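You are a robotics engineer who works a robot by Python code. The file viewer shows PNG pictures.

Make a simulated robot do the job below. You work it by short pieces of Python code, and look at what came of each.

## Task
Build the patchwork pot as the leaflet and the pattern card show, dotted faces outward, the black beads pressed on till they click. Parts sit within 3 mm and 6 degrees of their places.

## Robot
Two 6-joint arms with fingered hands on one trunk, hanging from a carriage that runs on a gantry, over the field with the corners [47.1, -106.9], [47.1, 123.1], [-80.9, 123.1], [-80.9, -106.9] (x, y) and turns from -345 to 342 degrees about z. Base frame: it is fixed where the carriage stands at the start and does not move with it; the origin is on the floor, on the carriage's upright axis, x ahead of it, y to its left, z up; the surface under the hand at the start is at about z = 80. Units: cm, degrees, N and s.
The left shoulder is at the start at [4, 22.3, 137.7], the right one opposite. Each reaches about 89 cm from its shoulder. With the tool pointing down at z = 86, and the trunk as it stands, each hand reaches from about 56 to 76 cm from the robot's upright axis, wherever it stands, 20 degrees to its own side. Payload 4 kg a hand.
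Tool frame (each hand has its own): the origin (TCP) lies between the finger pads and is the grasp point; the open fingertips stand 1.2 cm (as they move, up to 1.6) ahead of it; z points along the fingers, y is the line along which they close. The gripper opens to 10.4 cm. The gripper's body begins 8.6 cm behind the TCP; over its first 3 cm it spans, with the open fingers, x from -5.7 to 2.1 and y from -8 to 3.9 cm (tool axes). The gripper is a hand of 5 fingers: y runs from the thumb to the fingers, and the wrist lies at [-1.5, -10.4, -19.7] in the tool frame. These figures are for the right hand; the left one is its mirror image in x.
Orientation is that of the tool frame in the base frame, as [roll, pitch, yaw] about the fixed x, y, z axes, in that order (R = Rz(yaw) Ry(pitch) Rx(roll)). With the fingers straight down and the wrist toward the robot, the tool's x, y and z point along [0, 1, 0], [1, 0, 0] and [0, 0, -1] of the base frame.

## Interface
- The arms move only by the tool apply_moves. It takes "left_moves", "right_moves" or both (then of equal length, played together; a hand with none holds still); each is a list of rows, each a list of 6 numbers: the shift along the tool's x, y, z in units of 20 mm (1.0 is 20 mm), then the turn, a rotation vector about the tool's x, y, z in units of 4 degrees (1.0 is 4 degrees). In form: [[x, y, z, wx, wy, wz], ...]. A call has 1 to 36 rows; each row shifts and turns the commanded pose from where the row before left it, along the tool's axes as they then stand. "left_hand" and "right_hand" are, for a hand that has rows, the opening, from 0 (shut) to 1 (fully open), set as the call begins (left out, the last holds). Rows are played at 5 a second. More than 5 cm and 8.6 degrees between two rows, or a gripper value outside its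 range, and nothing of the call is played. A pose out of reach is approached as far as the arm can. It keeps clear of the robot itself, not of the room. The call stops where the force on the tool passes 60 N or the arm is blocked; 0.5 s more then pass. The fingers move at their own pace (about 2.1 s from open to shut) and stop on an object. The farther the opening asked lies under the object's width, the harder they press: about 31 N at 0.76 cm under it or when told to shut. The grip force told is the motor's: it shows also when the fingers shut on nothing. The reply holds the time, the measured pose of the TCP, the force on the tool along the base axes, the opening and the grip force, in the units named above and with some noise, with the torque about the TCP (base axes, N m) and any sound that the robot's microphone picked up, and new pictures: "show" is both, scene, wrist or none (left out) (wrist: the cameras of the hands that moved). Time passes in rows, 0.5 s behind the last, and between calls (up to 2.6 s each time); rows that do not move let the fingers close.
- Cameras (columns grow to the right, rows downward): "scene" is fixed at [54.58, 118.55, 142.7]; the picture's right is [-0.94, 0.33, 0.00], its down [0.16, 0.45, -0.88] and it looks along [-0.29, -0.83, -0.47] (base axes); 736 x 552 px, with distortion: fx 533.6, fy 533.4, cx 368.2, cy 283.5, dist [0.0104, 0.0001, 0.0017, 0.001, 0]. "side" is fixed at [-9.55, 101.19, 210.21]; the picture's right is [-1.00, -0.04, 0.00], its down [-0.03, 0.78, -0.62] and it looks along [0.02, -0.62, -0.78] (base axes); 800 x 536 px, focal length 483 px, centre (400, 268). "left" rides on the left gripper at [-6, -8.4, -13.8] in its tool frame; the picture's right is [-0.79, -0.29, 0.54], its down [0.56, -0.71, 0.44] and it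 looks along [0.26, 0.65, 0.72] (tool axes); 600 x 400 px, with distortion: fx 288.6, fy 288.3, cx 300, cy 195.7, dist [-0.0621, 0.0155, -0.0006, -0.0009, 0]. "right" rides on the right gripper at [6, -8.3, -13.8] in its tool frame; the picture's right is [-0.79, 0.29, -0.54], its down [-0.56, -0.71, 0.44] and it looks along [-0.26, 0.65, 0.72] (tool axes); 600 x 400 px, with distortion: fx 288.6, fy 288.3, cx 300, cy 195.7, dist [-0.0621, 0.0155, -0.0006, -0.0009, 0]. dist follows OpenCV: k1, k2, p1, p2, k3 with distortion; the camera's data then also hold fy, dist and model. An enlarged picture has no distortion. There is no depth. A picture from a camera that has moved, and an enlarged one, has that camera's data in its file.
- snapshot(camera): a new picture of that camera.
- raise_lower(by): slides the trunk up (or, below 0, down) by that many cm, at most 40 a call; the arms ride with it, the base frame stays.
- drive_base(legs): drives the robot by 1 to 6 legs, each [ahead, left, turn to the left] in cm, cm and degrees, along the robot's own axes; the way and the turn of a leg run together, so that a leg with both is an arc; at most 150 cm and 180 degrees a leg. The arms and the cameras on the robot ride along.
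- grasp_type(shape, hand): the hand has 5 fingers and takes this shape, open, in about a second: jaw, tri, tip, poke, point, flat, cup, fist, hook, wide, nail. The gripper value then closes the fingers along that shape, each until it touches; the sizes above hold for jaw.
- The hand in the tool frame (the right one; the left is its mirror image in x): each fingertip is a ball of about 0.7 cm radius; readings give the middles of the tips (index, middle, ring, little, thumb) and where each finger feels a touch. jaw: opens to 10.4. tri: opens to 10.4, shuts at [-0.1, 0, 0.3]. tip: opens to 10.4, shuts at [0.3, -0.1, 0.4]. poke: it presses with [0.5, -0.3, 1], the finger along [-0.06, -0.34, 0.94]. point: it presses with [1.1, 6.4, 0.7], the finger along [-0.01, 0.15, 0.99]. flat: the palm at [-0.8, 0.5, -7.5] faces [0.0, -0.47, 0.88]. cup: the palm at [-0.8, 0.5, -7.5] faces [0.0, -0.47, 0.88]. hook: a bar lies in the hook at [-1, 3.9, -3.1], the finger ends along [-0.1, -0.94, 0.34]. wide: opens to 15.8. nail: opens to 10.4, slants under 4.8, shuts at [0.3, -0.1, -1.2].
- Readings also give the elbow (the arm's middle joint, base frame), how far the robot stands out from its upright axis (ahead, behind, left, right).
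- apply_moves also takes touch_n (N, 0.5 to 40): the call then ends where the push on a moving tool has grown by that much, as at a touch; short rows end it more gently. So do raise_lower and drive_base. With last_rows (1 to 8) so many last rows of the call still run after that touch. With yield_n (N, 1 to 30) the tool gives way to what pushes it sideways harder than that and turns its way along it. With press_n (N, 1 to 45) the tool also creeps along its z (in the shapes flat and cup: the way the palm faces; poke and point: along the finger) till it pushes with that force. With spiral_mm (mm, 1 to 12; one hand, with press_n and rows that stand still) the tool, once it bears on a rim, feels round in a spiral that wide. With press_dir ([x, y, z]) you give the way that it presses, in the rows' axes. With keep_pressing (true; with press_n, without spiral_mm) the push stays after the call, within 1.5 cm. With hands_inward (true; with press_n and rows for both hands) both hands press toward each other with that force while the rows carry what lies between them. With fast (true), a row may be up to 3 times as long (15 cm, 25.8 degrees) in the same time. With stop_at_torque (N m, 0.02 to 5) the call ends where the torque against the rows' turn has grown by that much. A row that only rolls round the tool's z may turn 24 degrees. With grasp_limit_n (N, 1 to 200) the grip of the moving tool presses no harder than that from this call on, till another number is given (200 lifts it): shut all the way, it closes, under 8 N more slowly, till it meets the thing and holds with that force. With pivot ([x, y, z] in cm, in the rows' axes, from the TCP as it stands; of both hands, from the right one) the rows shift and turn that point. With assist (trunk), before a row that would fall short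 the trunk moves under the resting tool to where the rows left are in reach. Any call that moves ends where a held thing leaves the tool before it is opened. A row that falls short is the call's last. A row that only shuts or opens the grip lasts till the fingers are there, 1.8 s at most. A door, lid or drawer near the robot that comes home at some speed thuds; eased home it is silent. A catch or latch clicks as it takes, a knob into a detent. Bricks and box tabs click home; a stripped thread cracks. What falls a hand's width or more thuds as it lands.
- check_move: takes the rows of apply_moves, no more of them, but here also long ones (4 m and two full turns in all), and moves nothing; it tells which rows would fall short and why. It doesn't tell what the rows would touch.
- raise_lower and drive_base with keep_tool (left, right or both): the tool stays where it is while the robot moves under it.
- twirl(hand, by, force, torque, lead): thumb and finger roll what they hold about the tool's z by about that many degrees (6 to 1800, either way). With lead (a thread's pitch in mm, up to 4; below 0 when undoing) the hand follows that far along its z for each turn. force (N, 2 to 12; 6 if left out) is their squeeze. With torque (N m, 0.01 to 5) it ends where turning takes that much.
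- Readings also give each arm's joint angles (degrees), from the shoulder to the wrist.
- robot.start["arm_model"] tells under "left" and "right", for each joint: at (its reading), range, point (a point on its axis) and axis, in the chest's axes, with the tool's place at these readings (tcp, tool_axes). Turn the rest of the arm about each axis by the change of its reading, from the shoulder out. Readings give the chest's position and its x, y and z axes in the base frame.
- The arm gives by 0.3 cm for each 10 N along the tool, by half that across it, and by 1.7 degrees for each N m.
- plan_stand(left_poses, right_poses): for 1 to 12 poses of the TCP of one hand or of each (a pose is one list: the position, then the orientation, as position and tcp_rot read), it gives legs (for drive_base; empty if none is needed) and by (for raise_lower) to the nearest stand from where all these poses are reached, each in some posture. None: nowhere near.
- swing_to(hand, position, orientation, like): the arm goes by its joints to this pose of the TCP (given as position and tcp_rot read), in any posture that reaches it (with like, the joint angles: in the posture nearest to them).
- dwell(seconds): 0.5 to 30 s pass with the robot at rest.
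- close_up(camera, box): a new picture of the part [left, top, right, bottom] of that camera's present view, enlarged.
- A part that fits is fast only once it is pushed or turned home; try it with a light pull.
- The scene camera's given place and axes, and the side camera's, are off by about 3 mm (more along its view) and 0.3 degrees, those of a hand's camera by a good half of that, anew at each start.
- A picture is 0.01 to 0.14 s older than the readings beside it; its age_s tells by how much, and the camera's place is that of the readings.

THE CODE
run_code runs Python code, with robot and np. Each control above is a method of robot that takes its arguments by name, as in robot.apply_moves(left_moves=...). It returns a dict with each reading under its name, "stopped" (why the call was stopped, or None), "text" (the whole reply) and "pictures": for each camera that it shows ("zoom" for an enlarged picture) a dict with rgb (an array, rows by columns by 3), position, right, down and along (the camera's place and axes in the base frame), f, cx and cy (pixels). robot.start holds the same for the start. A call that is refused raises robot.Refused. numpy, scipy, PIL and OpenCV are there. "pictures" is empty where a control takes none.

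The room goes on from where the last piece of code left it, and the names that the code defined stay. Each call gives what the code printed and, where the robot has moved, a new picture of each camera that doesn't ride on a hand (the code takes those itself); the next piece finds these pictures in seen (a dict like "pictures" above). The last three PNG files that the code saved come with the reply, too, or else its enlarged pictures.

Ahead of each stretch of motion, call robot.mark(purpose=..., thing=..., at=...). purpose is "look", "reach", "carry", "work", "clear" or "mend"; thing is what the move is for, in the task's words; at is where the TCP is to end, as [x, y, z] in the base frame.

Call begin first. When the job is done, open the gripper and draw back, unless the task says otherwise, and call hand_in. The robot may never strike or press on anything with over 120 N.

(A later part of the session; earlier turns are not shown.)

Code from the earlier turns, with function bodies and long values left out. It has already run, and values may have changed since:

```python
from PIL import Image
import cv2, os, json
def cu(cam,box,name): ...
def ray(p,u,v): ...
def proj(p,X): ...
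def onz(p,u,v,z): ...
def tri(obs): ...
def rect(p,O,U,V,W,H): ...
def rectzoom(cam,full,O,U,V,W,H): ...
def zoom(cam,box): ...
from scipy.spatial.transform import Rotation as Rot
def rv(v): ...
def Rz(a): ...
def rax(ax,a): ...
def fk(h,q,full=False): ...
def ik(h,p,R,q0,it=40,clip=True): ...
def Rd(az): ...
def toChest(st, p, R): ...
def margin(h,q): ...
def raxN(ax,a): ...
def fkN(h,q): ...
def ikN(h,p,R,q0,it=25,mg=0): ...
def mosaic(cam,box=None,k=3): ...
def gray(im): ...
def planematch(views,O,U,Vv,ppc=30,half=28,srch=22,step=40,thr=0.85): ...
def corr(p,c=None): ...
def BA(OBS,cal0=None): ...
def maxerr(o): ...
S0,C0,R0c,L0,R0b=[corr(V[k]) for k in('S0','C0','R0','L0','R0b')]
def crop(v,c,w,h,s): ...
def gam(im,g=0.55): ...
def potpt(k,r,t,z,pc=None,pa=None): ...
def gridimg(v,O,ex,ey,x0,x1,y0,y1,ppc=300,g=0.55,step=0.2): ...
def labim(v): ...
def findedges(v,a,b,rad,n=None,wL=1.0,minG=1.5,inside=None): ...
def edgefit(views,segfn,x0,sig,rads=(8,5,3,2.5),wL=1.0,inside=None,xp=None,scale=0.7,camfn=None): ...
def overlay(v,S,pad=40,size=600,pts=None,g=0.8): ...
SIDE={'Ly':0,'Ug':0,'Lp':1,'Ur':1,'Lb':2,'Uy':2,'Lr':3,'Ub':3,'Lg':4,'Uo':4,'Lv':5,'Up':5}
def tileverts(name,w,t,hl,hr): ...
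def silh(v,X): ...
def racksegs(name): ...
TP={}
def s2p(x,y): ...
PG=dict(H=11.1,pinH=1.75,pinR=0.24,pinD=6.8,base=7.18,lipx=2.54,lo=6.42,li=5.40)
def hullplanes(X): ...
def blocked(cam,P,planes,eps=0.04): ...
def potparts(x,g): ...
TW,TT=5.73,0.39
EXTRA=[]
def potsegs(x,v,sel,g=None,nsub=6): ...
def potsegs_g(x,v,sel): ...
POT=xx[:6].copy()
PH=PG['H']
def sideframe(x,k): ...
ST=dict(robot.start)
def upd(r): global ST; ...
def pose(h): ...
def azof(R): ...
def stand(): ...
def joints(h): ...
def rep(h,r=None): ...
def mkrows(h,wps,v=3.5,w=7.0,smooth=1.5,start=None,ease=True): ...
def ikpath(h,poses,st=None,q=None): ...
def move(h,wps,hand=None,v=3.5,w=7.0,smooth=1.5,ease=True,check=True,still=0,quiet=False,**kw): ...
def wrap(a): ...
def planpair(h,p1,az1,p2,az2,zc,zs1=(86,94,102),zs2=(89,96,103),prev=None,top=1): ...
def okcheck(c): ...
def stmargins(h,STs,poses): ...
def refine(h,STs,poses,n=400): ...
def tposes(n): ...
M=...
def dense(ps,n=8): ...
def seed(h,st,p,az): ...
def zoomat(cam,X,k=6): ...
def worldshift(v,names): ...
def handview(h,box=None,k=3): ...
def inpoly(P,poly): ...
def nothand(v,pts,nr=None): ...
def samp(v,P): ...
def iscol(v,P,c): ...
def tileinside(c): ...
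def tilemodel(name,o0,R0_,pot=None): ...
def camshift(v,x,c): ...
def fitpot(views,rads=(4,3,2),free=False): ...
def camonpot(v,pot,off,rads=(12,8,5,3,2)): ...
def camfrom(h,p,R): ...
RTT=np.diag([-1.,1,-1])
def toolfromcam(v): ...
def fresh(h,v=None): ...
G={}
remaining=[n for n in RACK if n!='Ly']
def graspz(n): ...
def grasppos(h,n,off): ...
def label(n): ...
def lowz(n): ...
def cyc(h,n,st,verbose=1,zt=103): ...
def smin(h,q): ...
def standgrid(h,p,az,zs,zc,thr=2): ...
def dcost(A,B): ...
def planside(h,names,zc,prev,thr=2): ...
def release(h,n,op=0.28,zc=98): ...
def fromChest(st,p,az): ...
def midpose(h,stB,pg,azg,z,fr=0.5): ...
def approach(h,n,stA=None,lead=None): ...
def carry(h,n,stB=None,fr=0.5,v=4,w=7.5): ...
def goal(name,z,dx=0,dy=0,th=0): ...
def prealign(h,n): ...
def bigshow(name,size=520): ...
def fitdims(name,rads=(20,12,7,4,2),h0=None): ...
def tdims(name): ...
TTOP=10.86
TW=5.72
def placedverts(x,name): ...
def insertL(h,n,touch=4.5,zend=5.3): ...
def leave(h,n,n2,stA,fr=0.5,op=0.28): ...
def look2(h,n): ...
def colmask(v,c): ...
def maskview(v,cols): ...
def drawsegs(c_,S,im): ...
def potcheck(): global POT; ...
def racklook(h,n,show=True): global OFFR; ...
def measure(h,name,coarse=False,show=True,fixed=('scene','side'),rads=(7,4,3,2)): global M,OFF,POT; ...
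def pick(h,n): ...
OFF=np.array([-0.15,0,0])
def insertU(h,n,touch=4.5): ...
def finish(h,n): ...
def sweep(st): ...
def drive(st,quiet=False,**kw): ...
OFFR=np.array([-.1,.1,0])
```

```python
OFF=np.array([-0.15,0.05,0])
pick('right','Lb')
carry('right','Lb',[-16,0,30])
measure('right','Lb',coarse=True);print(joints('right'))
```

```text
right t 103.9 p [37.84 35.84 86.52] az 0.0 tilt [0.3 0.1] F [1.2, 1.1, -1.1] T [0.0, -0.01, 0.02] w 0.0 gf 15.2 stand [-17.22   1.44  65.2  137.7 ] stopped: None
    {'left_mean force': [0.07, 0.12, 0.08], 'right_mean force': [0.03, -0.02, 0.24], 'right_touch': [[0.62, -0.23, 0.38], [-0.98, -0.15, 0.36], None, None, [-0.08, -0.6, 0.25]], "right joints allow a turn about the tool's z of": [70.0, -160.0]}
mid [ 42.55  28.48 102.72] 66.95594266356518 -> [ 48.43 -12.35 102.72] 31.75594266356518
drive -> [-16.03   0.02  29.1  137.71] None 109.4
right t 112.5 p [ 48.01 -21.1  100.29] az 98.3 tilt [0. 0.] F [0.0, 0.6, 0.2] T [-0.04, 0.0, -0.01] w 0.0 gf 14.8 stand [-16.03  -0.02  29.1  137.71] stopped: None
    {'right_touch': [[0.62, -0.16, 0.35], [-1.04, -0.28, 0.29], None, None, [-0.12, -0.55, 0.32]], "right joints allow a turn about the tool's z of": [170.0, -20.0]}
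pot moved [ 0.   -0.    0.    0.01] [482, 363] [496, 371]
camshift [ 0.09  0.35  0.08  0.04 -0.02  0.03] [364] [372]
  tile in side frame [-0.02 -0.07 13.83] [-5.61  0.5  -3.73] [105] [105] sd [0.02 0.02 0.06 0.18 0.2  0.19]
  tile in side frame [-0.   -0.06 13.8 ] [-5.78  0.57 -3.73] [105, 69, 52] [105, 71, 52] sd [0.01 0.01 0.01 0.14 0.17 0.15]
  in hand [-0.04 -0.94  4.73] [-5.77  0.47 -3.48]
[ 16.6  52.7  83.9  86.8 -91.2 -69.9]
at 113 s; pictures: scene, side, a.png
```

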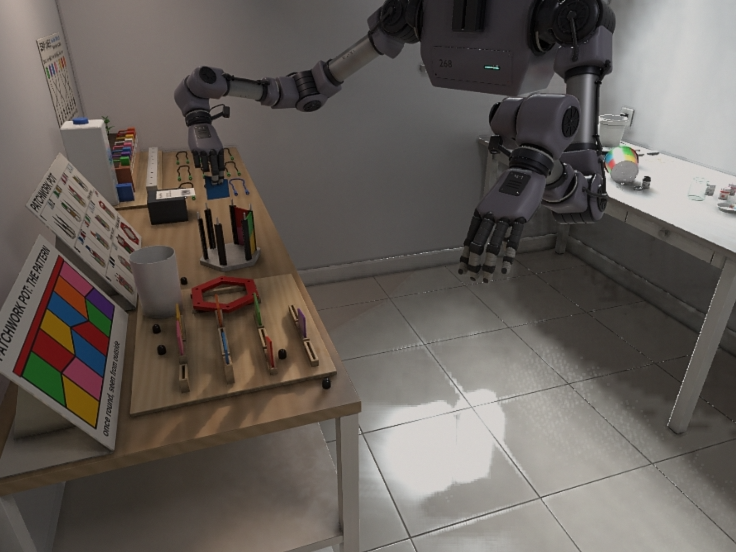

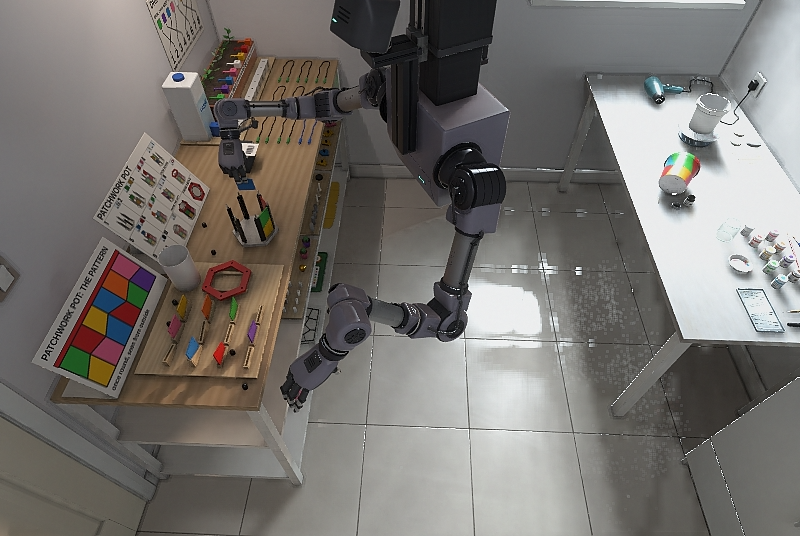

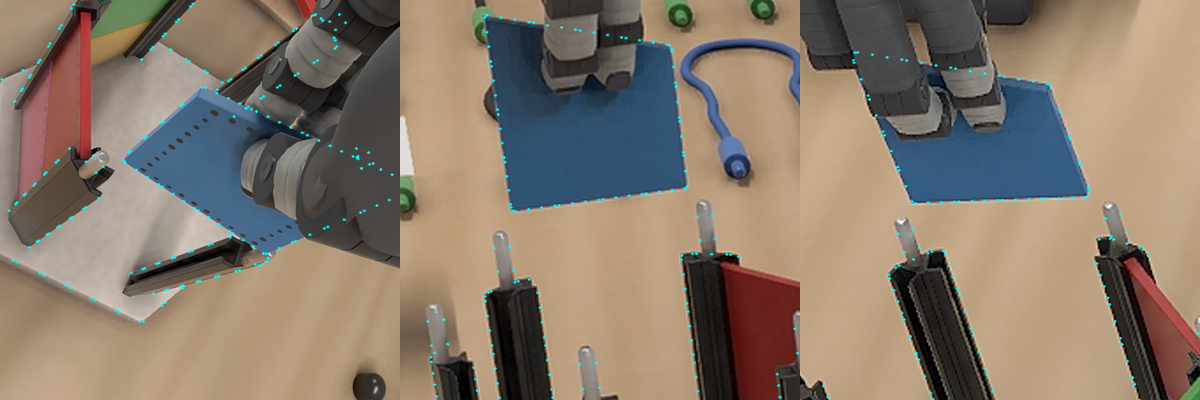

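```python
finish('right','Lb')
```

```text
right t 114.7 p [ 47.76 -21.55  98.28] az 102.5 tilt [-5.58 -5.02] F [0.5, -0.1, 0.0] T [-0.01, 0.0, -0.01] w 0.0 gf 14.7 stand [-16.02  -0.01  29.1  137.71] stopped: None
    {'right_touch': [[0.59, -0.13, 0.38], [-0.96, -0.17, 0.35], None, None, [-0.13, -0.5, 0.27]], "right joints allow a turn about the tool's z of": [50.0, -30.0]}
pot moved [0.   0.   0.   0.01] [481, 360] [496, 368]
camshift [ 0.18  0.37  0.09  0.03 -0.07  0.01] [392] [396]
  tile in side frame [ 0.08 -0.05 11.83] [-0.02 -4.09 -0.19] [94] [94] sd [0.03 0.04 0.07 0.23 0.24 0.2 ]
  tile in side frame [ 0.11 -0.02 11.77] [-0.24 -4.15 -0.25] [91, 68, 58] [93, 69, 59] sd [0.01 0.01 0.01 0.15 0.18 0.16]
  in hand [-0.04 -0.95  4.72] [-5.94  0.49 -3.62]
right t 118.8 p [ 47.96 -21.41  92.09] az 102.4 tilt [-5.9 -1.1] F [-0.1, 0.9, 0.8] T [0.05, 0.04, 0.0] w 0.0 gf 15.2 stand [-16.03   0.    29.1  137.71] stopped: None
    {'right_touch': [[0.64, -0.1, 0.42], [-1.01, -0.25, 0.38], None, None, [0.05, -0.51, 0.3]], "right joints allow a turn about the tool's z of": [200.0, -70.0]}
pot moved [ 0.   -0.01  0.    0.01] [454, 325] [468, 344]
camshift [ 0.24  0.37  0.02 -0.1  -0.06 -0.03] [451] [455]
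  tile in side frame [ 0.08 -0.02  5.53] [ 0.02 -0.33 -0.34] [26] [26] sd [0.3  0.14 0.27 4.   2.86 1.57]
  tile in side frame [ 0.11 -0.02  5.54] [-0.15  0.08 -0.12] [26, 10, 12] [26, 10, 12] sd [0.25 0.01 0.02 1.21 0.88 0.61]
  in hand [-0.07 -0.96  4.72] [-6.09  0.96 -3.76]
at 119 s; pictures: scene, side, a.png
```

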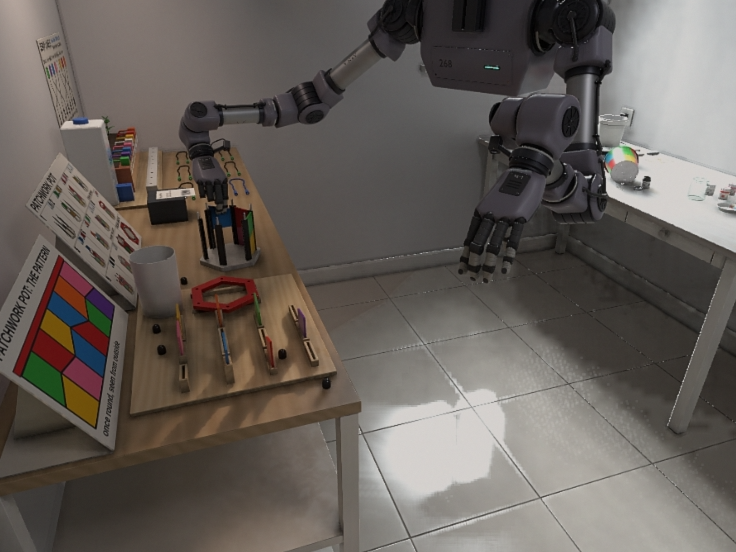

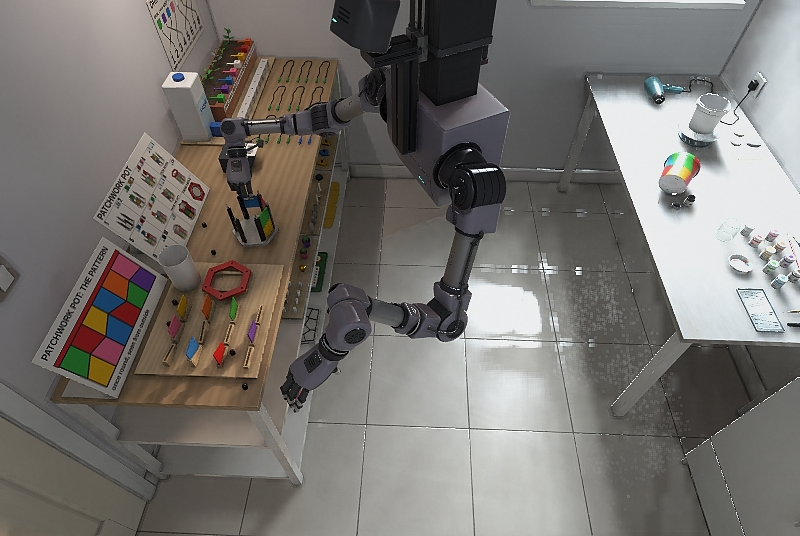

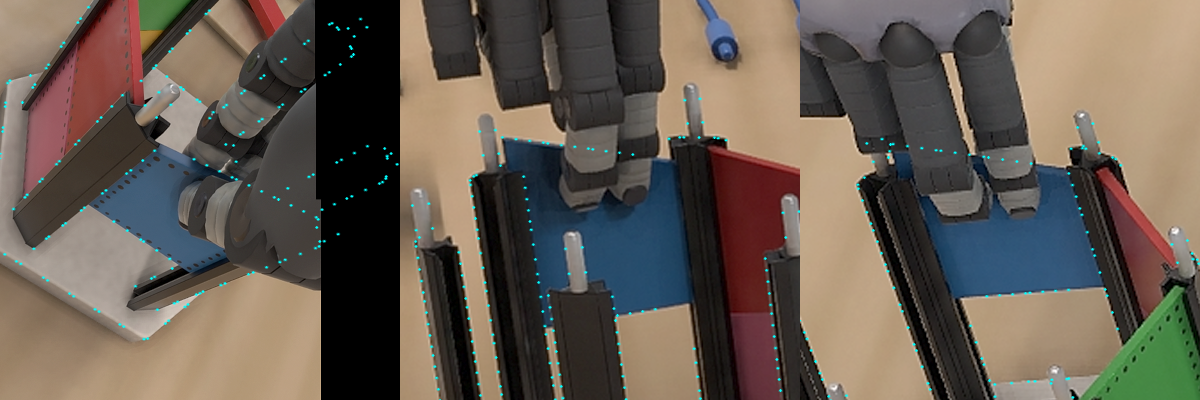

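```python
print('cup rim',tri([(L0,1013,197),(C0,731,626)]))
OFFR=np.array([-.1,.1,0])
leave('right','Lb','Uy',[-7,9,40])
approach('right','Uy',[-7,9,40])
look2('right','Uy')
```

```text
cup rim (array([64.51,  7.54, 94.53]), [0.1065543125116731, 0.10655431251167617])
mid [ 50.48 -11.4   99.5 ] 45.751472529549595 -> [60.47 10.39 99.5 ] 56.651472529549594
right t 123.5 p [ 50.62 -11.34  99.31] az 45.9 tilt [0.1 0.1] F [0.6, -0.8, -0.4] T [0.0, 0.01, 0.03] w 2.91 gf 0.1 stand [-16.02  -0.02  29.1  137.71] stopped: None
    {"right joints allow a turn about the tool's z of": [130.0, -80.0]}
drive -> [ -7.12   8.83  40.3  137.7 ] None 125.2
right t 127.8 p [61.07 20.82 90.69] az 0.2 tilt [0.1 0.1] F [-0.1, 0.6, -0.7] T [-0.02, 0.0, -0.01] w 2.91 gf 0.1 stand [ -7.09   8.88  40.3  137.7 ] stopped: None
    {"right joints allow a turn about the tool's z of": [80.0, -120.0]}
pot [ 47.34 -15.77  81.87   8.73] moved [-0.   -0.    0.    0.02] [313, 275] [346, 287]
rack offset [-0.01  0.27 -0.03 -0.01  0.    0.08] [133] [135] sd [0.01 0.01 0.02] [120, 120, 120, 120, 120]
at 128 s; pictures: scene, side, a.png
```

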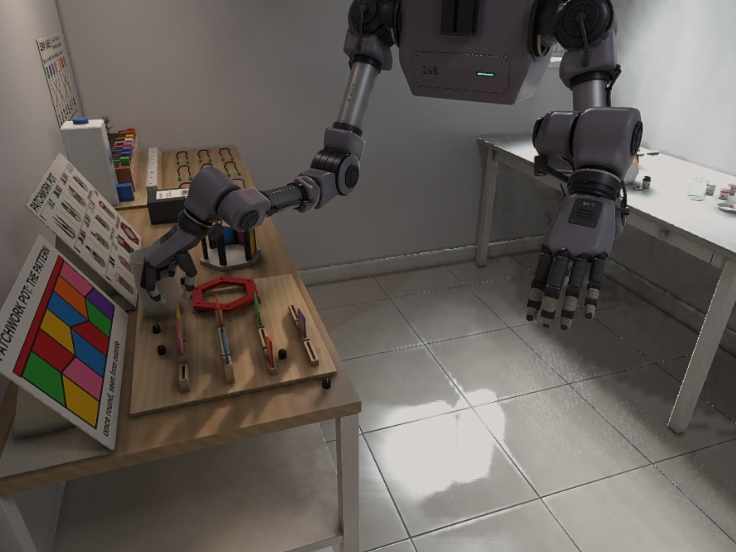

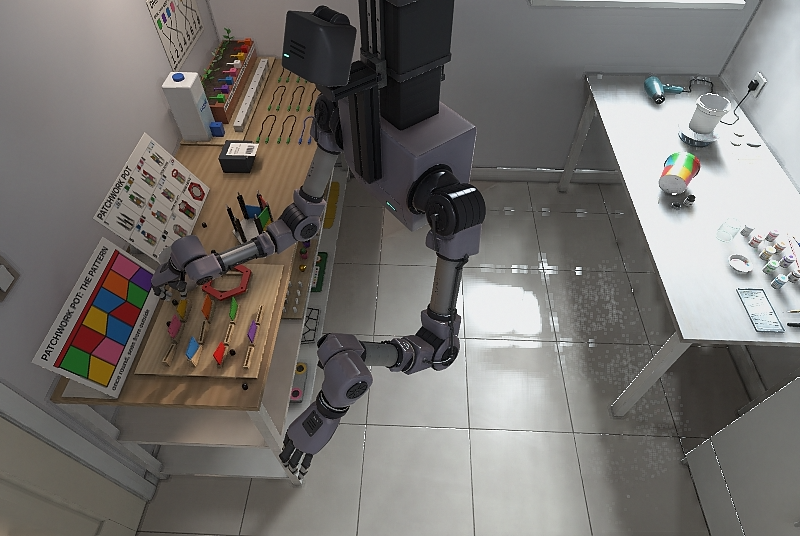

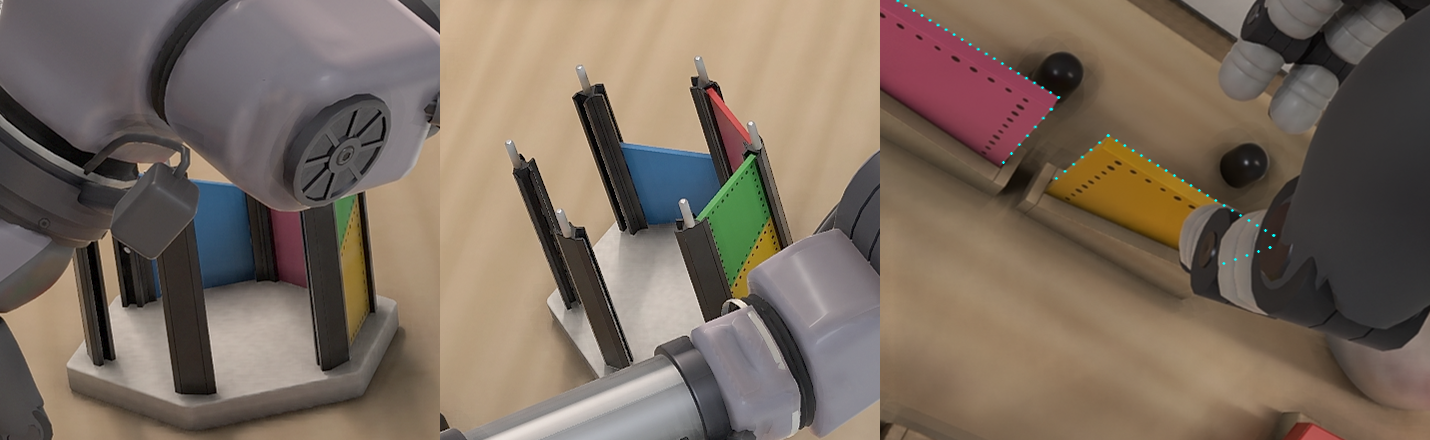

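```python
def carry(h,n,stB=None,fr=0.5,v=4,w=7.5,f1=0.2,z1=96.5):
    p,R=pose(h);zc=PH+PG['pinH']+0.7-lowz(n)
    pg,Rg=goal(n,zc);pe,_=goal(n,TTOP if n[0]=='U' else 5.5)
    robot.mark(purpose='carry',thing=label(n),at=pe.tolist())
    az=azof(Rg);top=pg+[0,0,2.5];a=p+[0,0,4]
    if stB is None:
        m1=a+(top-a)*0.1;m1[2]=z1+1;m2=a+(top-a)*0.3;m2[2]=top[2]
        return move(h,[(a,R,1.5),(m1,Rd(az*0.12)),(m2,Rd(az*0.35)),(top,Rg),(pg,Rg,1.0)],v=v,w=w,still=1)
    (m,am),(mB,amB)=midpose(h,stB,top,az,top[2],fr);print('mid',m,am,'->',mB,amB)
    m1=a+(m-a)*f1;m1[2]=max(a[2]+5,z1)
    move(h,[(a,R,1.5),(m1,Rd(am*0.25)),(m,Rd(am))],v=v,w=w,quiet=True)
    assert ST['stopped'] is None
    drive(stB)
    return move(h,[(top,Rg),(pg,Rg,1.0)],v=v,w=w,still=1)
OFF=np.array([-0.15,-0.2,0])
pick('right','Uy')
carry('right','Uy',[-16,0,30],f1=0.12,z1=100)
measure('right','Uy',coarse=True)
```

```text
right t 130.6 p [61.29 20.88 86.62] az 0.2 tilt [0.1 0.2] F [-0.1, 0.0, -0.1] T [0.05, 0.01, 0.0] w 0.01 gf 15.6 stand [ -7.09   8.87  40.3  137.7 ] stopped: None
    {'left_mean force': [0.08, -0.28, -0.02], 'right_mean force': [0.2, 0.14, 0.04], 'right_touch': [[0.55, 0.06, 0.34], [-0.99, -0.01, 0.38], None, None, [0.04, -0.38, 0.32]], "right joints allow a turn about the tool's z of": [60.0, -110.0]}
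mid [ 60.51  10.11 102.92] 54.61656484556915 -> [ 50.74 -10.87 102.92] 44.316564845569154
drive -> [-16.01   0.29  29.4  137.75] None 136.2
right t 139.8 p [ 47.87 -21.3  100.42] az 98.7 tilt [0.2 0.2] F [0.7, 0.4, 0.0] T [-0.03, 0.04, -0.02] w 0.01 gf 14.8 stand [-16.05   0.25  29.4  137.75] stopped: None
    {'right_touch': [[0.62, 0.02, 0.42], [-1.02, 0.01, 0.34], None, None, [0.02, -0.39, 0.37]], "right joints allow a turn about the tool's z of": [170.0, -20.0]}
pot moved [ 0.   -0.    0.   -0.01] [466, 338] [475, 349]
camshift [ 0.17  0.18 -0.08 -0.04 -0.01  0.1 ] [353] [360]
  tile in side frame [-0.01  0.3  19.73] [-3.91 -0.16  0.47] [89] [89] sd [0.06 0.15 0.25 0.62 0.28 0.24]
  tile in side frame [ 0.05  0.42 19.51] [-4.44  0.    0.37] [88, 59, 54] [88, 60, 55] sd [0.01 0.01 0.01 0.14 0.17 0.2 ]
  in hand [-0.19 -0.22 -0.93] [-4.31 -0.22  0.51]
at 140 s; pictures: scene, side, a.png
```

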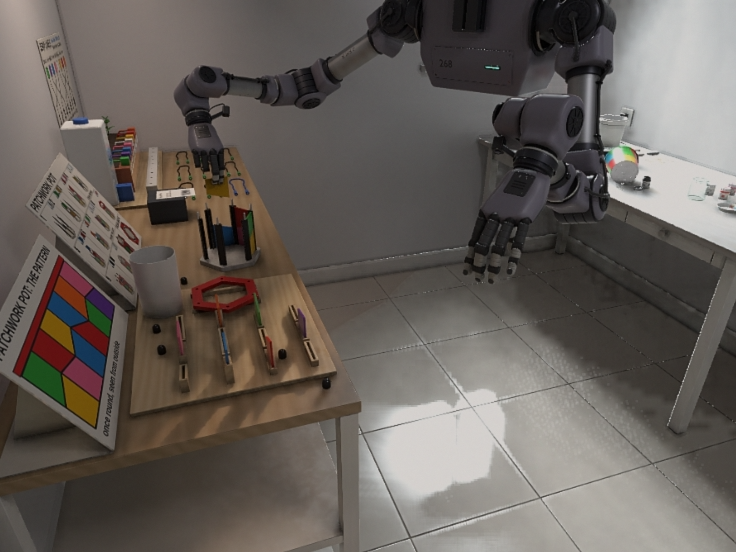

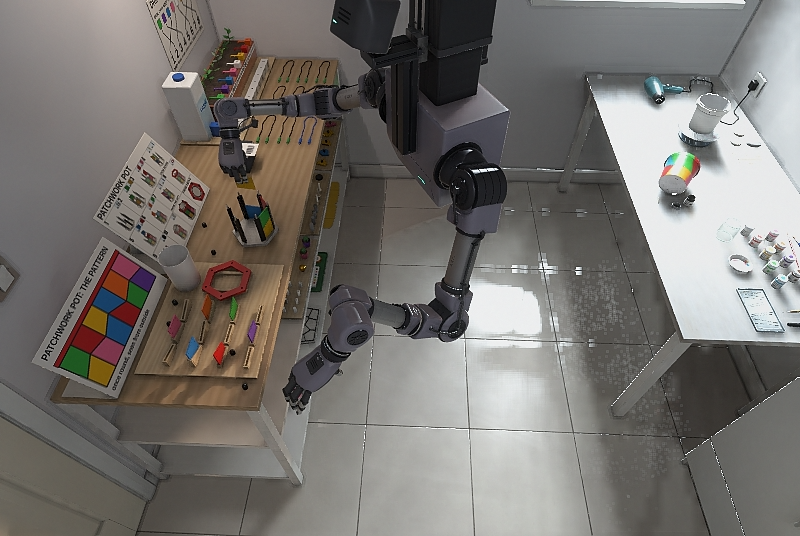

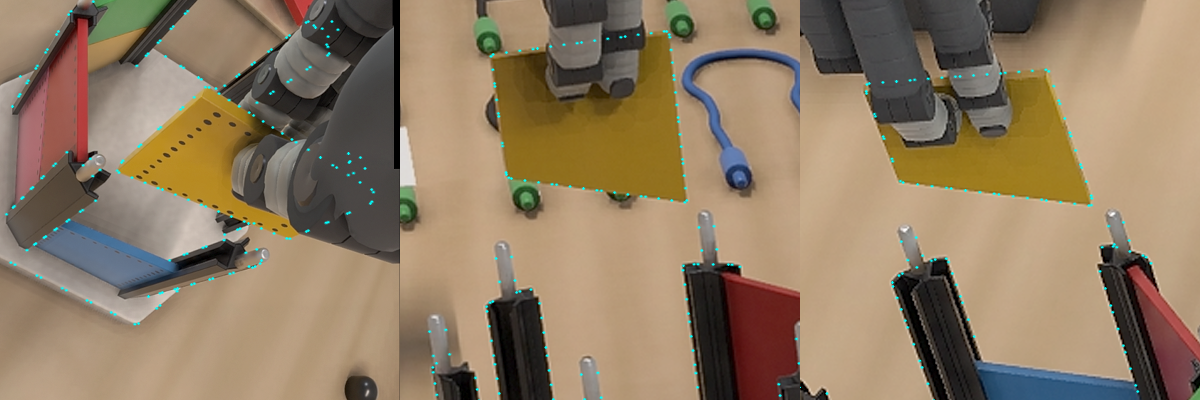

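```python
finish('right','Uy')
```

```text
right t 141.5 p [ 48.24 -21.74  98.34] az 98.1 tilt [-4. -0.] F [-0.5, -0.2, 0.1] T [0.01, -0.01, 0.0] w 0.01 gf 15.1 stand [-16.05   0.25  29.4  137.75] stopped: None
    {'right_touch': [[0.62, 0.05, 0.33], [-1.03, -0.03, 0.33], None, None, [0.07, -0.42, 0.32]], "right joints allow a turn about the tool's z of": [170.0, -30.0]}
pot moved [ 0.    0.    0.   -0.01] [464, 337] [476, 346]
camshift [ 0.26  0.38  0.05 -0.01 -0.04  0.01] [394] [398]
  tile in side frame [ 0.21 -0.1  17.48] [-0.42 -0.09 -0.11] [93] [94] sd [0.06 0.17 0.23 0.63 0.27 0.24]
  tile in side frame [ 0.21 -0.1  17.48] [-0.43 -0.04 -0.1 ] [91, 57, 56] [94, 61, 56] sd [0.01 0.01 0.01 0.14 0.16 0.2 ]
  in hand [-0.17 -0.23 -0.94] [-4.38 -0.19  0.45]
right t 146.0 p [ 47.94 -21.59  91.97] az 98.7 tilt [-4.7  0.3] F [-0.7, -0.7, 2.4] T [0.0, 0.03, 0.02] w 0.01 gf 14.2 stand [-16.04   0.24  29.4  137.75] stopped: None
    {'right_touch': [[0.56, 0.04, 0.42], [-1.03, 0.01, 0.3], None, None, [-0.03, -0.38, 0.31]], "right joints allow a turn about the tool's z of": [200.0, -40.0]}
pot moved [ 0.   -0.    0.   -0.02] [445, 325] [458, 335]
camshift [ 0.21  0.41  0.03 -0.16  0.1   0.03] [409] [413]
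  tile in side frame [-0.02  0.05 11.05] [0.03 0.05 0.17] [28] [28] sd [0.3  0.23 0.29 2.76 2.88 1.63]
  tile in side frame [-0.02  0.05 11.06] [-0.02 -0.46 -0.1 ] [28, 5, 11] [28, 5, 11] sd [0.27 0.14 0.09 1.68 1.3  0.99]
  in hand [-0.18 -0.24 -0.94] [-4.75 -0.71 -0.02]
at 146 s; pictures: scene, side, a.png
```

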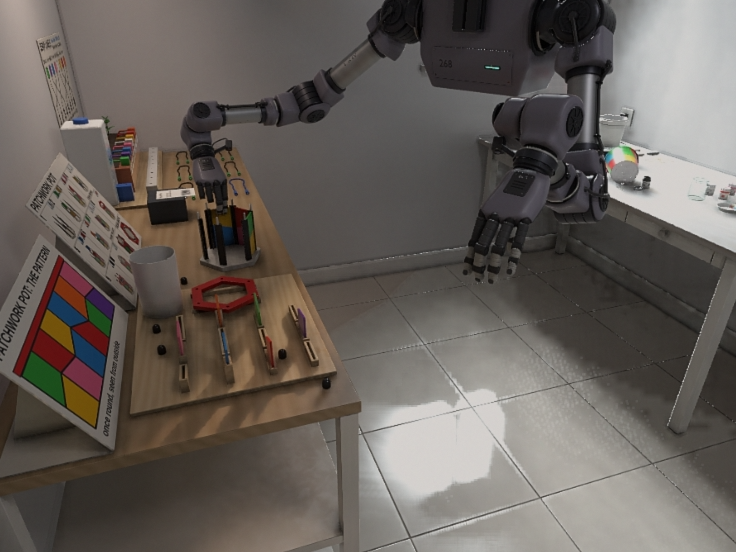

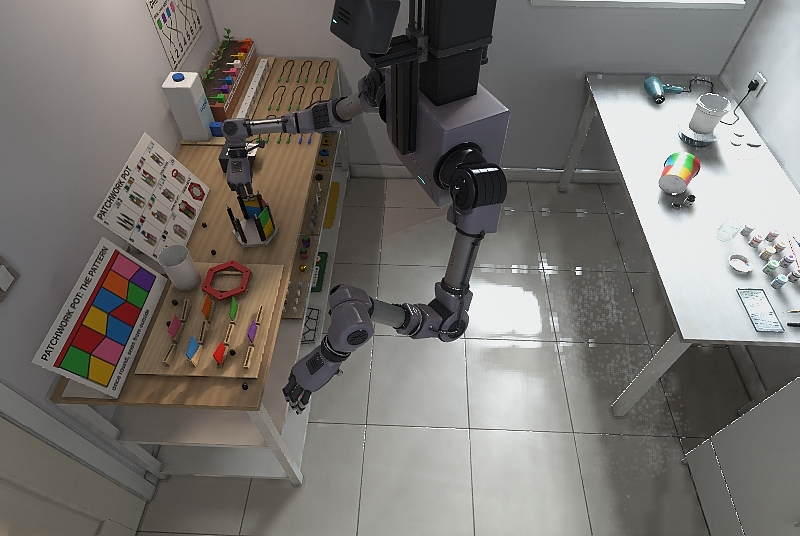

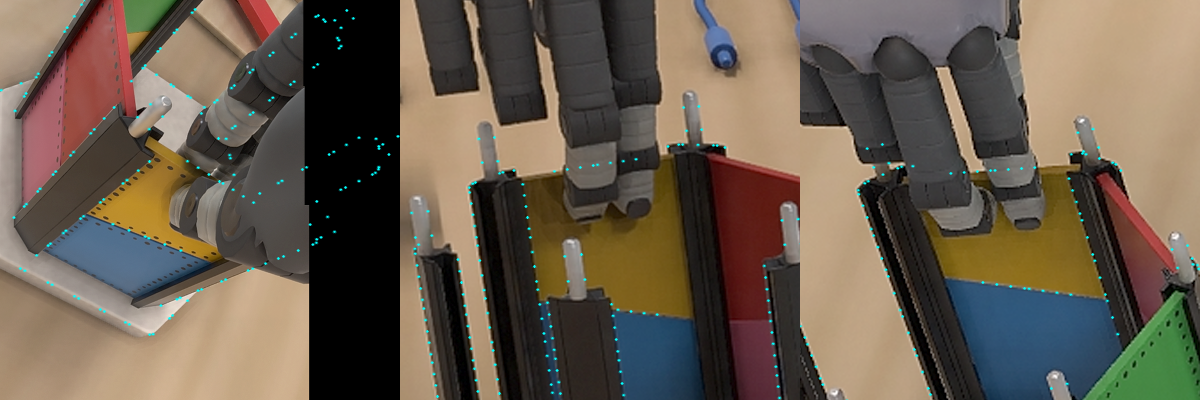

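```python
TTOP=10.95
OFFR=np.array([-.05,.25,0])
leave('right','Uy','Lr',[-11,-2,70])
approach('right','Lr',[-11,-2,70])
look2('right','Lr')
```

```text
mid [ 49.69 -14.73  99.5 ] 29.03015772891232 -> [48.65 29.41 99.5 ] 69.63015772891232
right t 151.1 p [ 49.67 -14.44  99.42] az 28.8 tilt [0. 0.] F [0.2, 0.6, 0.3] T [-0.02, -0.03, 0.01] w 3.04 gf 0.1 stand [-16.05   0.27  29.4  137.75] stopped: None
    {"right joints allow a turn about the tool's z of": [110.0, -90.0]}
drive -> [-10.89  -2.05  69.6  137.81] None 153.5
right t 156.8 p [45.75 35.92 90.03] az 0.3 tilt [-0.4 -0.1] F [0.9, -0.5, 0.0] T [0.0, 0.01, 0.02] w 3.04 gf 0.1 stand [-10.87  -2.05  69.7  137.81] stopped: None
    {"right joints allow a turn about the tool's z of": [70.0, -160.0]}
pot [ 47.34 -15.77  81.87   8.73] moved [-0.   -0.    0.   -0.01] [520, 333] [536, 340]
rack offset [ 0.01  0.28 -0.04  0.03 -0.04  0.04] [107] [109] sd [0.02 0.01 0.03] [105, 105, 105, 105, 105]
at 157 s; pictures: scene, side, a.png
```

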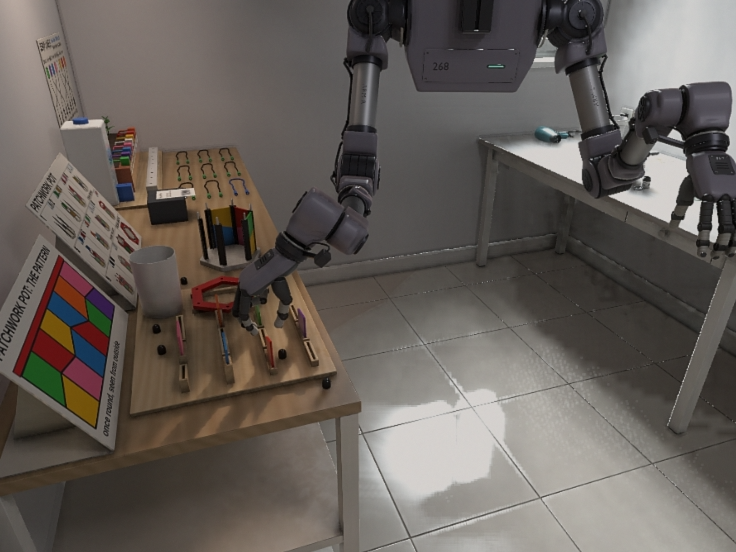

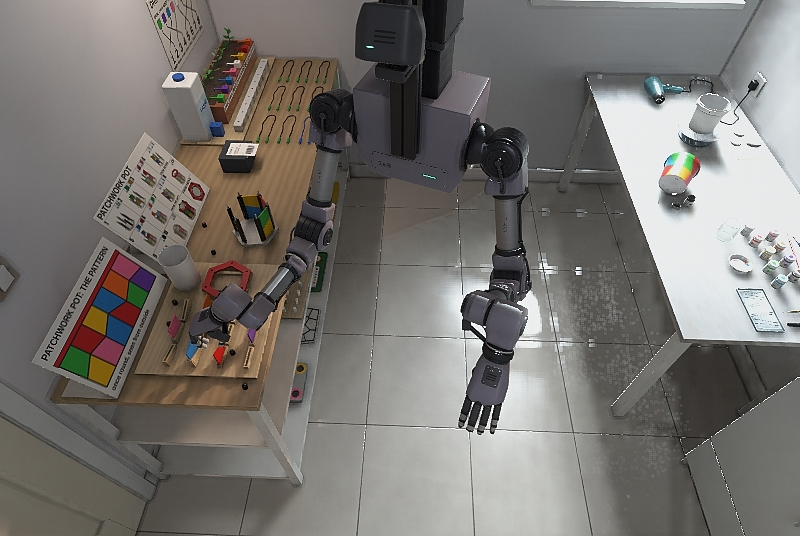

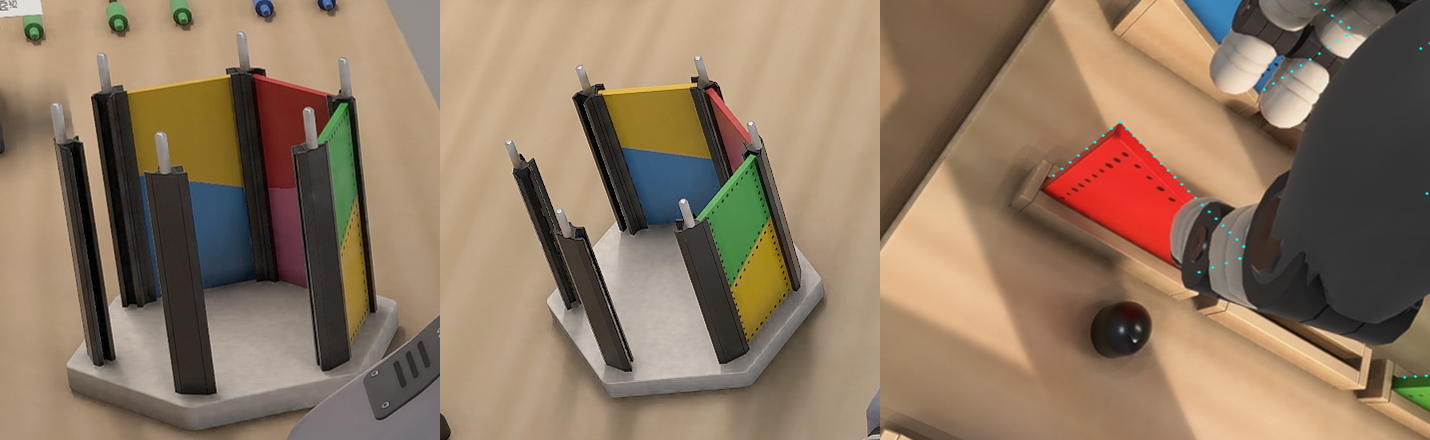

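```python
def placecheck(h,k,st):
    o,Rs=sideframe(POT,k);az=azof(Rs);st=np.r_[st,137.75];c=o+Rs[:,1]*0.4
    q=seed(h,st,np.r_[c[:2],103],az);out=[]
    for z,da,tx,ty in((103,0,0,0),(100,8,-6,0),(98,8,-6,-5),(98,-4,-6,5),(92,8,-6,0),(92,-4,0,0)):
        q,e=ik(h,*toChest(st,np.r_[c[:2],z],Rd(az+da)@rv(np.radians([tx,ty,0]))),q);out.append((q.round(0).tolist(),round(e,2),round(smin(h,q),1)))
    return out
for o_ in placecheck('right',3,[1,-45,74]):print(o_)
OFF=np.array([-0.15,-0.3,0])
pick('right','Lr')
carry('right','Lr',[1,-45,74])
measure('right','Lr',coarse=True);print(joints('right'))
```

```text
([6.0, 60.0, 105.0, 97.0, -90.0, -68.0], np.float64(0.0), np.float64(5.2))
([10.0, 52.0, 95.0, 97.0, -98.0, -80.0], np.float64(0.0), np.float64(6.4))
([5.0, 54.0, 96.0, 97.0, -91.0, -86.0], np.float64(0.0), np.float64(6.2))
([7.0, 52.0, 94.0, 95.0, -92.0, -71.0], np.float64(0.0), np.float64(6.4))
([10.0, 43.0, 85.0, 86.0, -99.0, -90.0], np.float64(0.0), np.float64(7.1))
([3.0, 46.0, 94.0, 82.0, -88.0, -76.0], np.float64(0.0), np.float64(7.1))
right t 159.7 p [45.59 35.87 86.18] az -0.1 tilt [0.1 0.1] F [0.1, 0.5, 0.0] T [-0.01, -0.02, 0.0] w 0.01 gf 14.9 stand [-10.88  -2.05  69.7  137.81] stopped: None
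    {'left_mean force': [0.24, -0.03, 0.02], 'right_mean force': [-0.14, -0.02, -0.01], 'right_touch': [[0.59, 0.14, 0.33], [-0.95, 0.0, 0.33], None, None, [-0.01, -0.38, 0.23]], "right joints allow a turn about the tool's z of": [60.0, -150.0]}
mid [ 43.91  28.42 102.46] 77.16328382457849 -> [ 53.35 -10.51 102.46] 81.46328382457848
drive -> [  1.13 -44.93  73.3  137.68] None 166.2
right t 169.8 p [ 52.28 -18.22  99.81] az 158.4 tilt [-0.2 -0.1] F [0.0, 0.1, -0.5] T [-0.01, 0.02, -0.04] w 0.01 gf 15.5 stand [  1.13 -44.95  73.3  137.68] stopped: None
    {'right_touch': [[0.63, 0.1, 0.31], [-0.88, 0.0, 0.42], None, None, [-0.1, -0.27, 0.27]], "right joints allow a turn about the tool's z of": [40.0, -20.0]}
pot moved [-0.   -0.    0.    0.01] [441, 338] [457, 348]
camshift [-0.06  0.4   0.18  0.02  0.04  0.1 ] [331] [333]
  tile in side frame [-0.02  0.2  13.66] [-2.33 -0.87 -8.06] [101] [101] sd [0.02 0.03 0.06 0.23 0.12 0.19]
  tile in side frame [-0.02  0.2  13.66] [-2.44 -0.88 -8.  ] [101, 56, 59] [101, 56, 60] sd [0.01 0.01 0.01 0.13 0.12 0.14]
  in hand [-0.16 -0.46  4.35] [-2.62 -0.75 -7.75]
[  4.5  55.3 103.1  92.4 -89.9 -70.2]
at 170 s; pictures: scene, side, a.png
```

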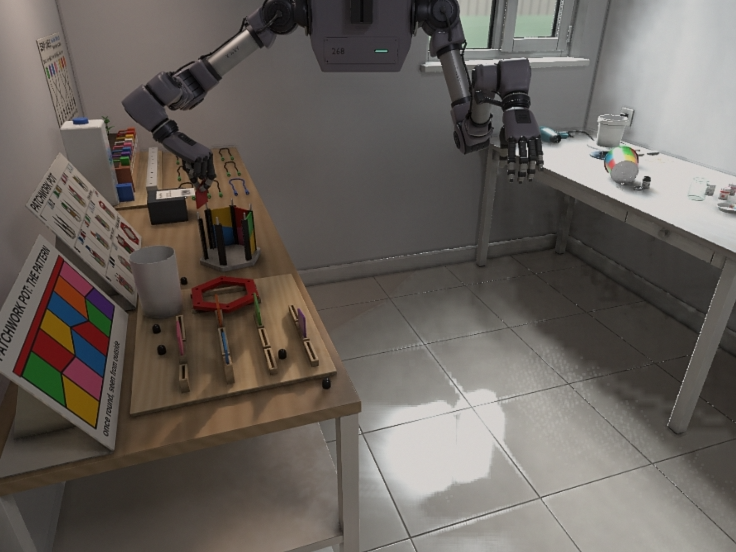

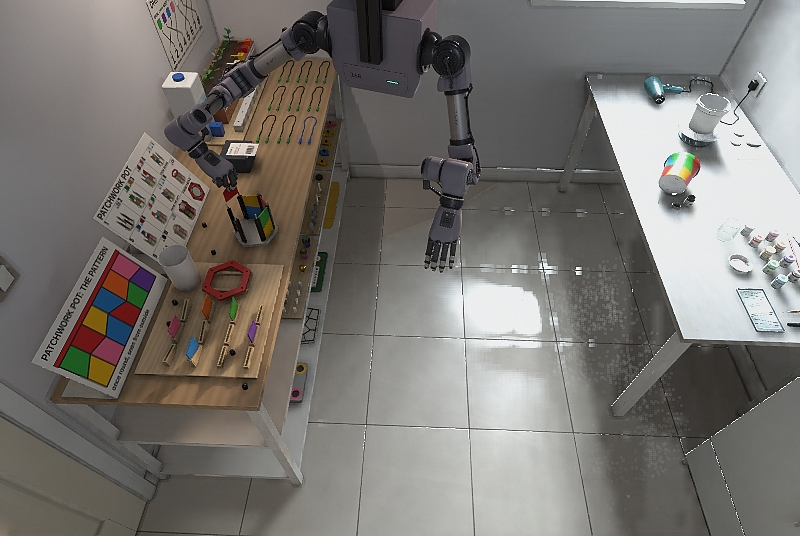

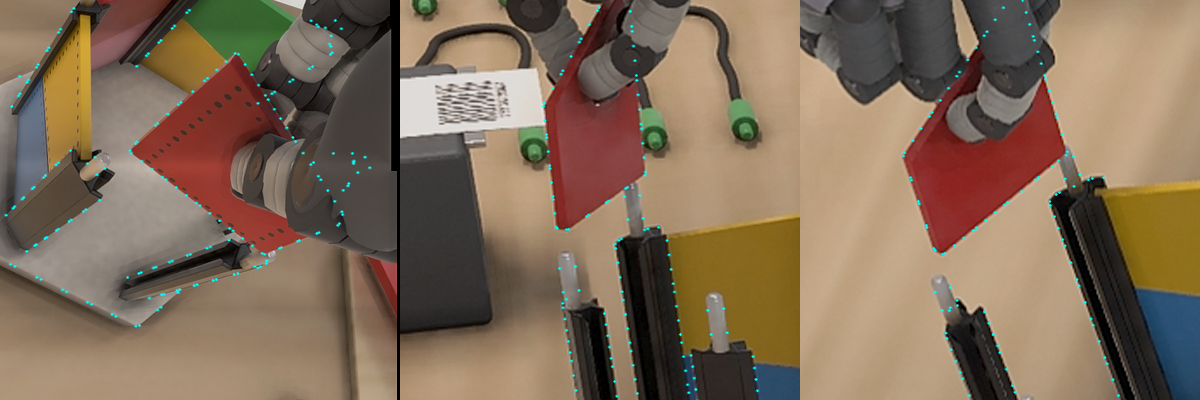

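```python
def finish(h,n):
    prealign(h,n);assert ST['stopped'] is None
    measure(h,n,rads=(10,6,4,2),show=False)
    assert abs(M['rel'][0])<0.3 and abs(M['rel'][1])<0.3 and abs(M['rot'][0])<2 and abs(M['rot'][2])<2 and M['inl'][0]>60
    if n[0]=='U':insertU(h,n)
    else:insertL(h,n,zend=91.95-POT[2]-G['o'][2])
    measure(h,n,rads=(5,3,2))
finish('right','Lr')
```

```text
right t 172.1 p [ 52.69 -18.43  98.06] az 166.8 tilt [-1.7 -3.6] F [-0.9, -0.2, 0.0] T [0.0, 0.02, 0.02] w 0.01 gf 14.9 stand [  1.13 -44.95  73.3  137.68] stopped: None
    {'right_touch': [[0.76, 0.18, 0.33], [-0.94, -0.03, 0.29], None, None, [-0.12, -0.29, 0.32]], "right joints allow a turn about the tool's z of": [50.0, -20.0]}
pot moved [-0.   -0.    0.    0.01] [437, 328] [453, 341]
camshift [-0.15  0.5   0.1   0.03  0.07  0.04] [388] [391]
  tile in side frame [ 0.14 -0.1  11.82] [-0.33 -4.3  -0.3 ] [109] [109] sd [0.01 0.03 0.06 0.22 0.11 0.18]
  tile in side frame [ 0.15 -0.09 11.8 ] [-0.5 -4.3 -0.2] [108, 48, 49] [108, 48, 53] sd [0.01 0.01 0.01 0.12 0.11 0.15]
  in hand [-0.15 -0.46  4.36] [-2.67 -0.79 -8.14]
right t 176.2 p [ 52.63 -18.3   91.98] az 167.2 tilt [-3.2  0.5] F [-0.3, 0.7, 0.2] T [0.03, 0.01, 0.01] w 0.01 gf 14.8 stand [  1.13 -44.95  73.3  137.68] stopped: None
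    {'right_touch': [[0.74, 0.15, 0.29], [-0.92, 0.03, 0.25], None, None, [-0.14, -0.34, 0.32]], "right joints allow a turn about the tool's z of": [200.0, -20.0]}
pot moved [-0.   -0.    0.    0.02] [411, 306] [420, 313]
camshift [-0.17  0.4   0.11 -0.07 -0.01 -0.  ] [420] [423]
  tile in side frame [0.03 0.   5.74] [-0.56  0.34  0.11] [32] [32] sd [0.29 0.13 0.26 2.07 2.61 1.44]
  tile in side frame [-0.05 -0.02  5.78] [-0.88  0.1   0.01] [34, 8, 13] [34, 8, 13] sd [0.16 0.01 0.02 0.28 0.99 0.64]
  in hand [-0.09 -0.55  4.34] [-4.03 -0.5  -8.38]
at 176 s; pictures: scene, side, a.png
```

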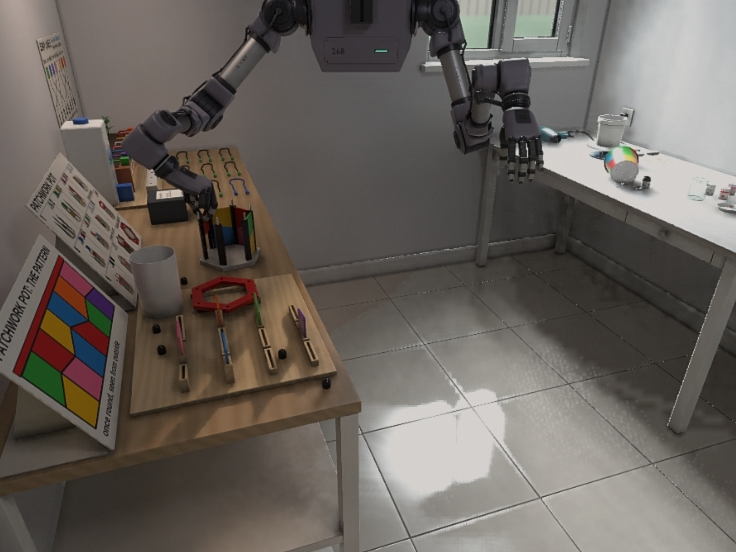

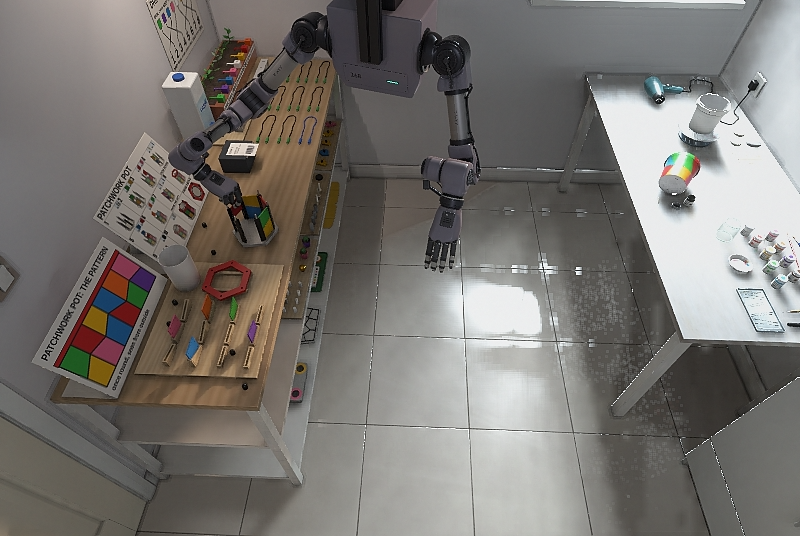

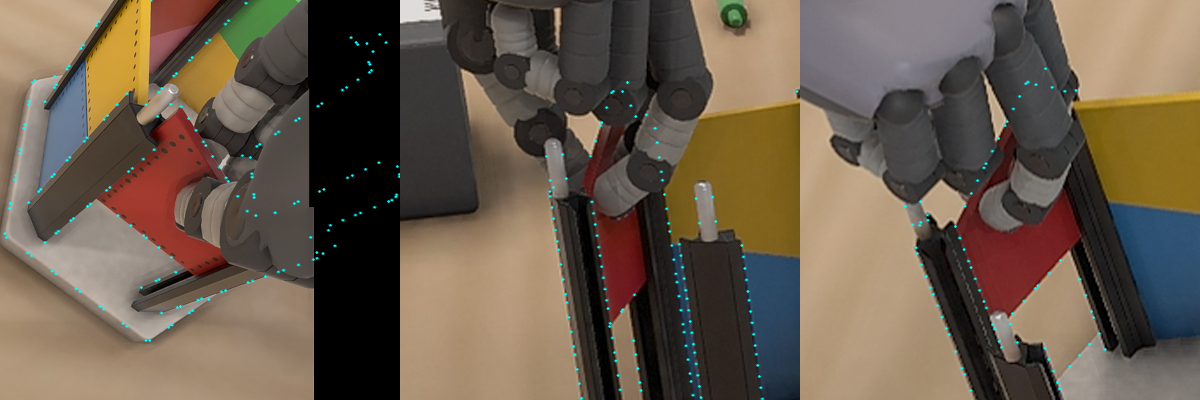

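```python
OFFR=np.array([0,.27,0])
leave('right','Lr','Ub',[1,-4,70])
approach('right','Ub',[1,-4,70])
look2('right','Ub')
```

```text
mid [ 51.93 -10.2   99.5 ] 85.19891451869489 -> [53.72 27.77 99.5 ] 81.8989145186949
right t 181.6 p [ 51.9  -10.01  99.41] az 84.7 tilt [ 0.1 -0.2] F [0.5, 0.5, 0.0] T [0.01, -0.03, -0.02] w 2.9 gf 0.0 stand [  1.11 -44.95  73.3  137.68] stopped: None
    {"right joints allow a turn about the tool's z of": [110.0, -80.0]}
drive -> [  0.71  -4.14  70.   137.65] None 184.4
right t 188.6 p [53.36 35.79 91.21] az 0.1 tilt [0.  0.1] F [-0.2, 0.7, -0.3] T [0.0, 0.01, -0.01] w 2.9 gf 0.2 stand [  0.71  -4.12  70.   137.65] stopped: None
    {"right joints allow a turn about the tool's z of": [70.0, -170.0]}
pot [ 47.34 -15.77  81.88   8.73] moved [-0.  0.  0.  0.] [281, 237] [293, 257]
rack offset [-0.04  0.23 -0.03  0.02 -0.05  0.11] [71] [78] sd [0.02 0.02 0.05] [64, 63, 63, 63, 64]
at 189 s; pictures: scene, side, a.png
```

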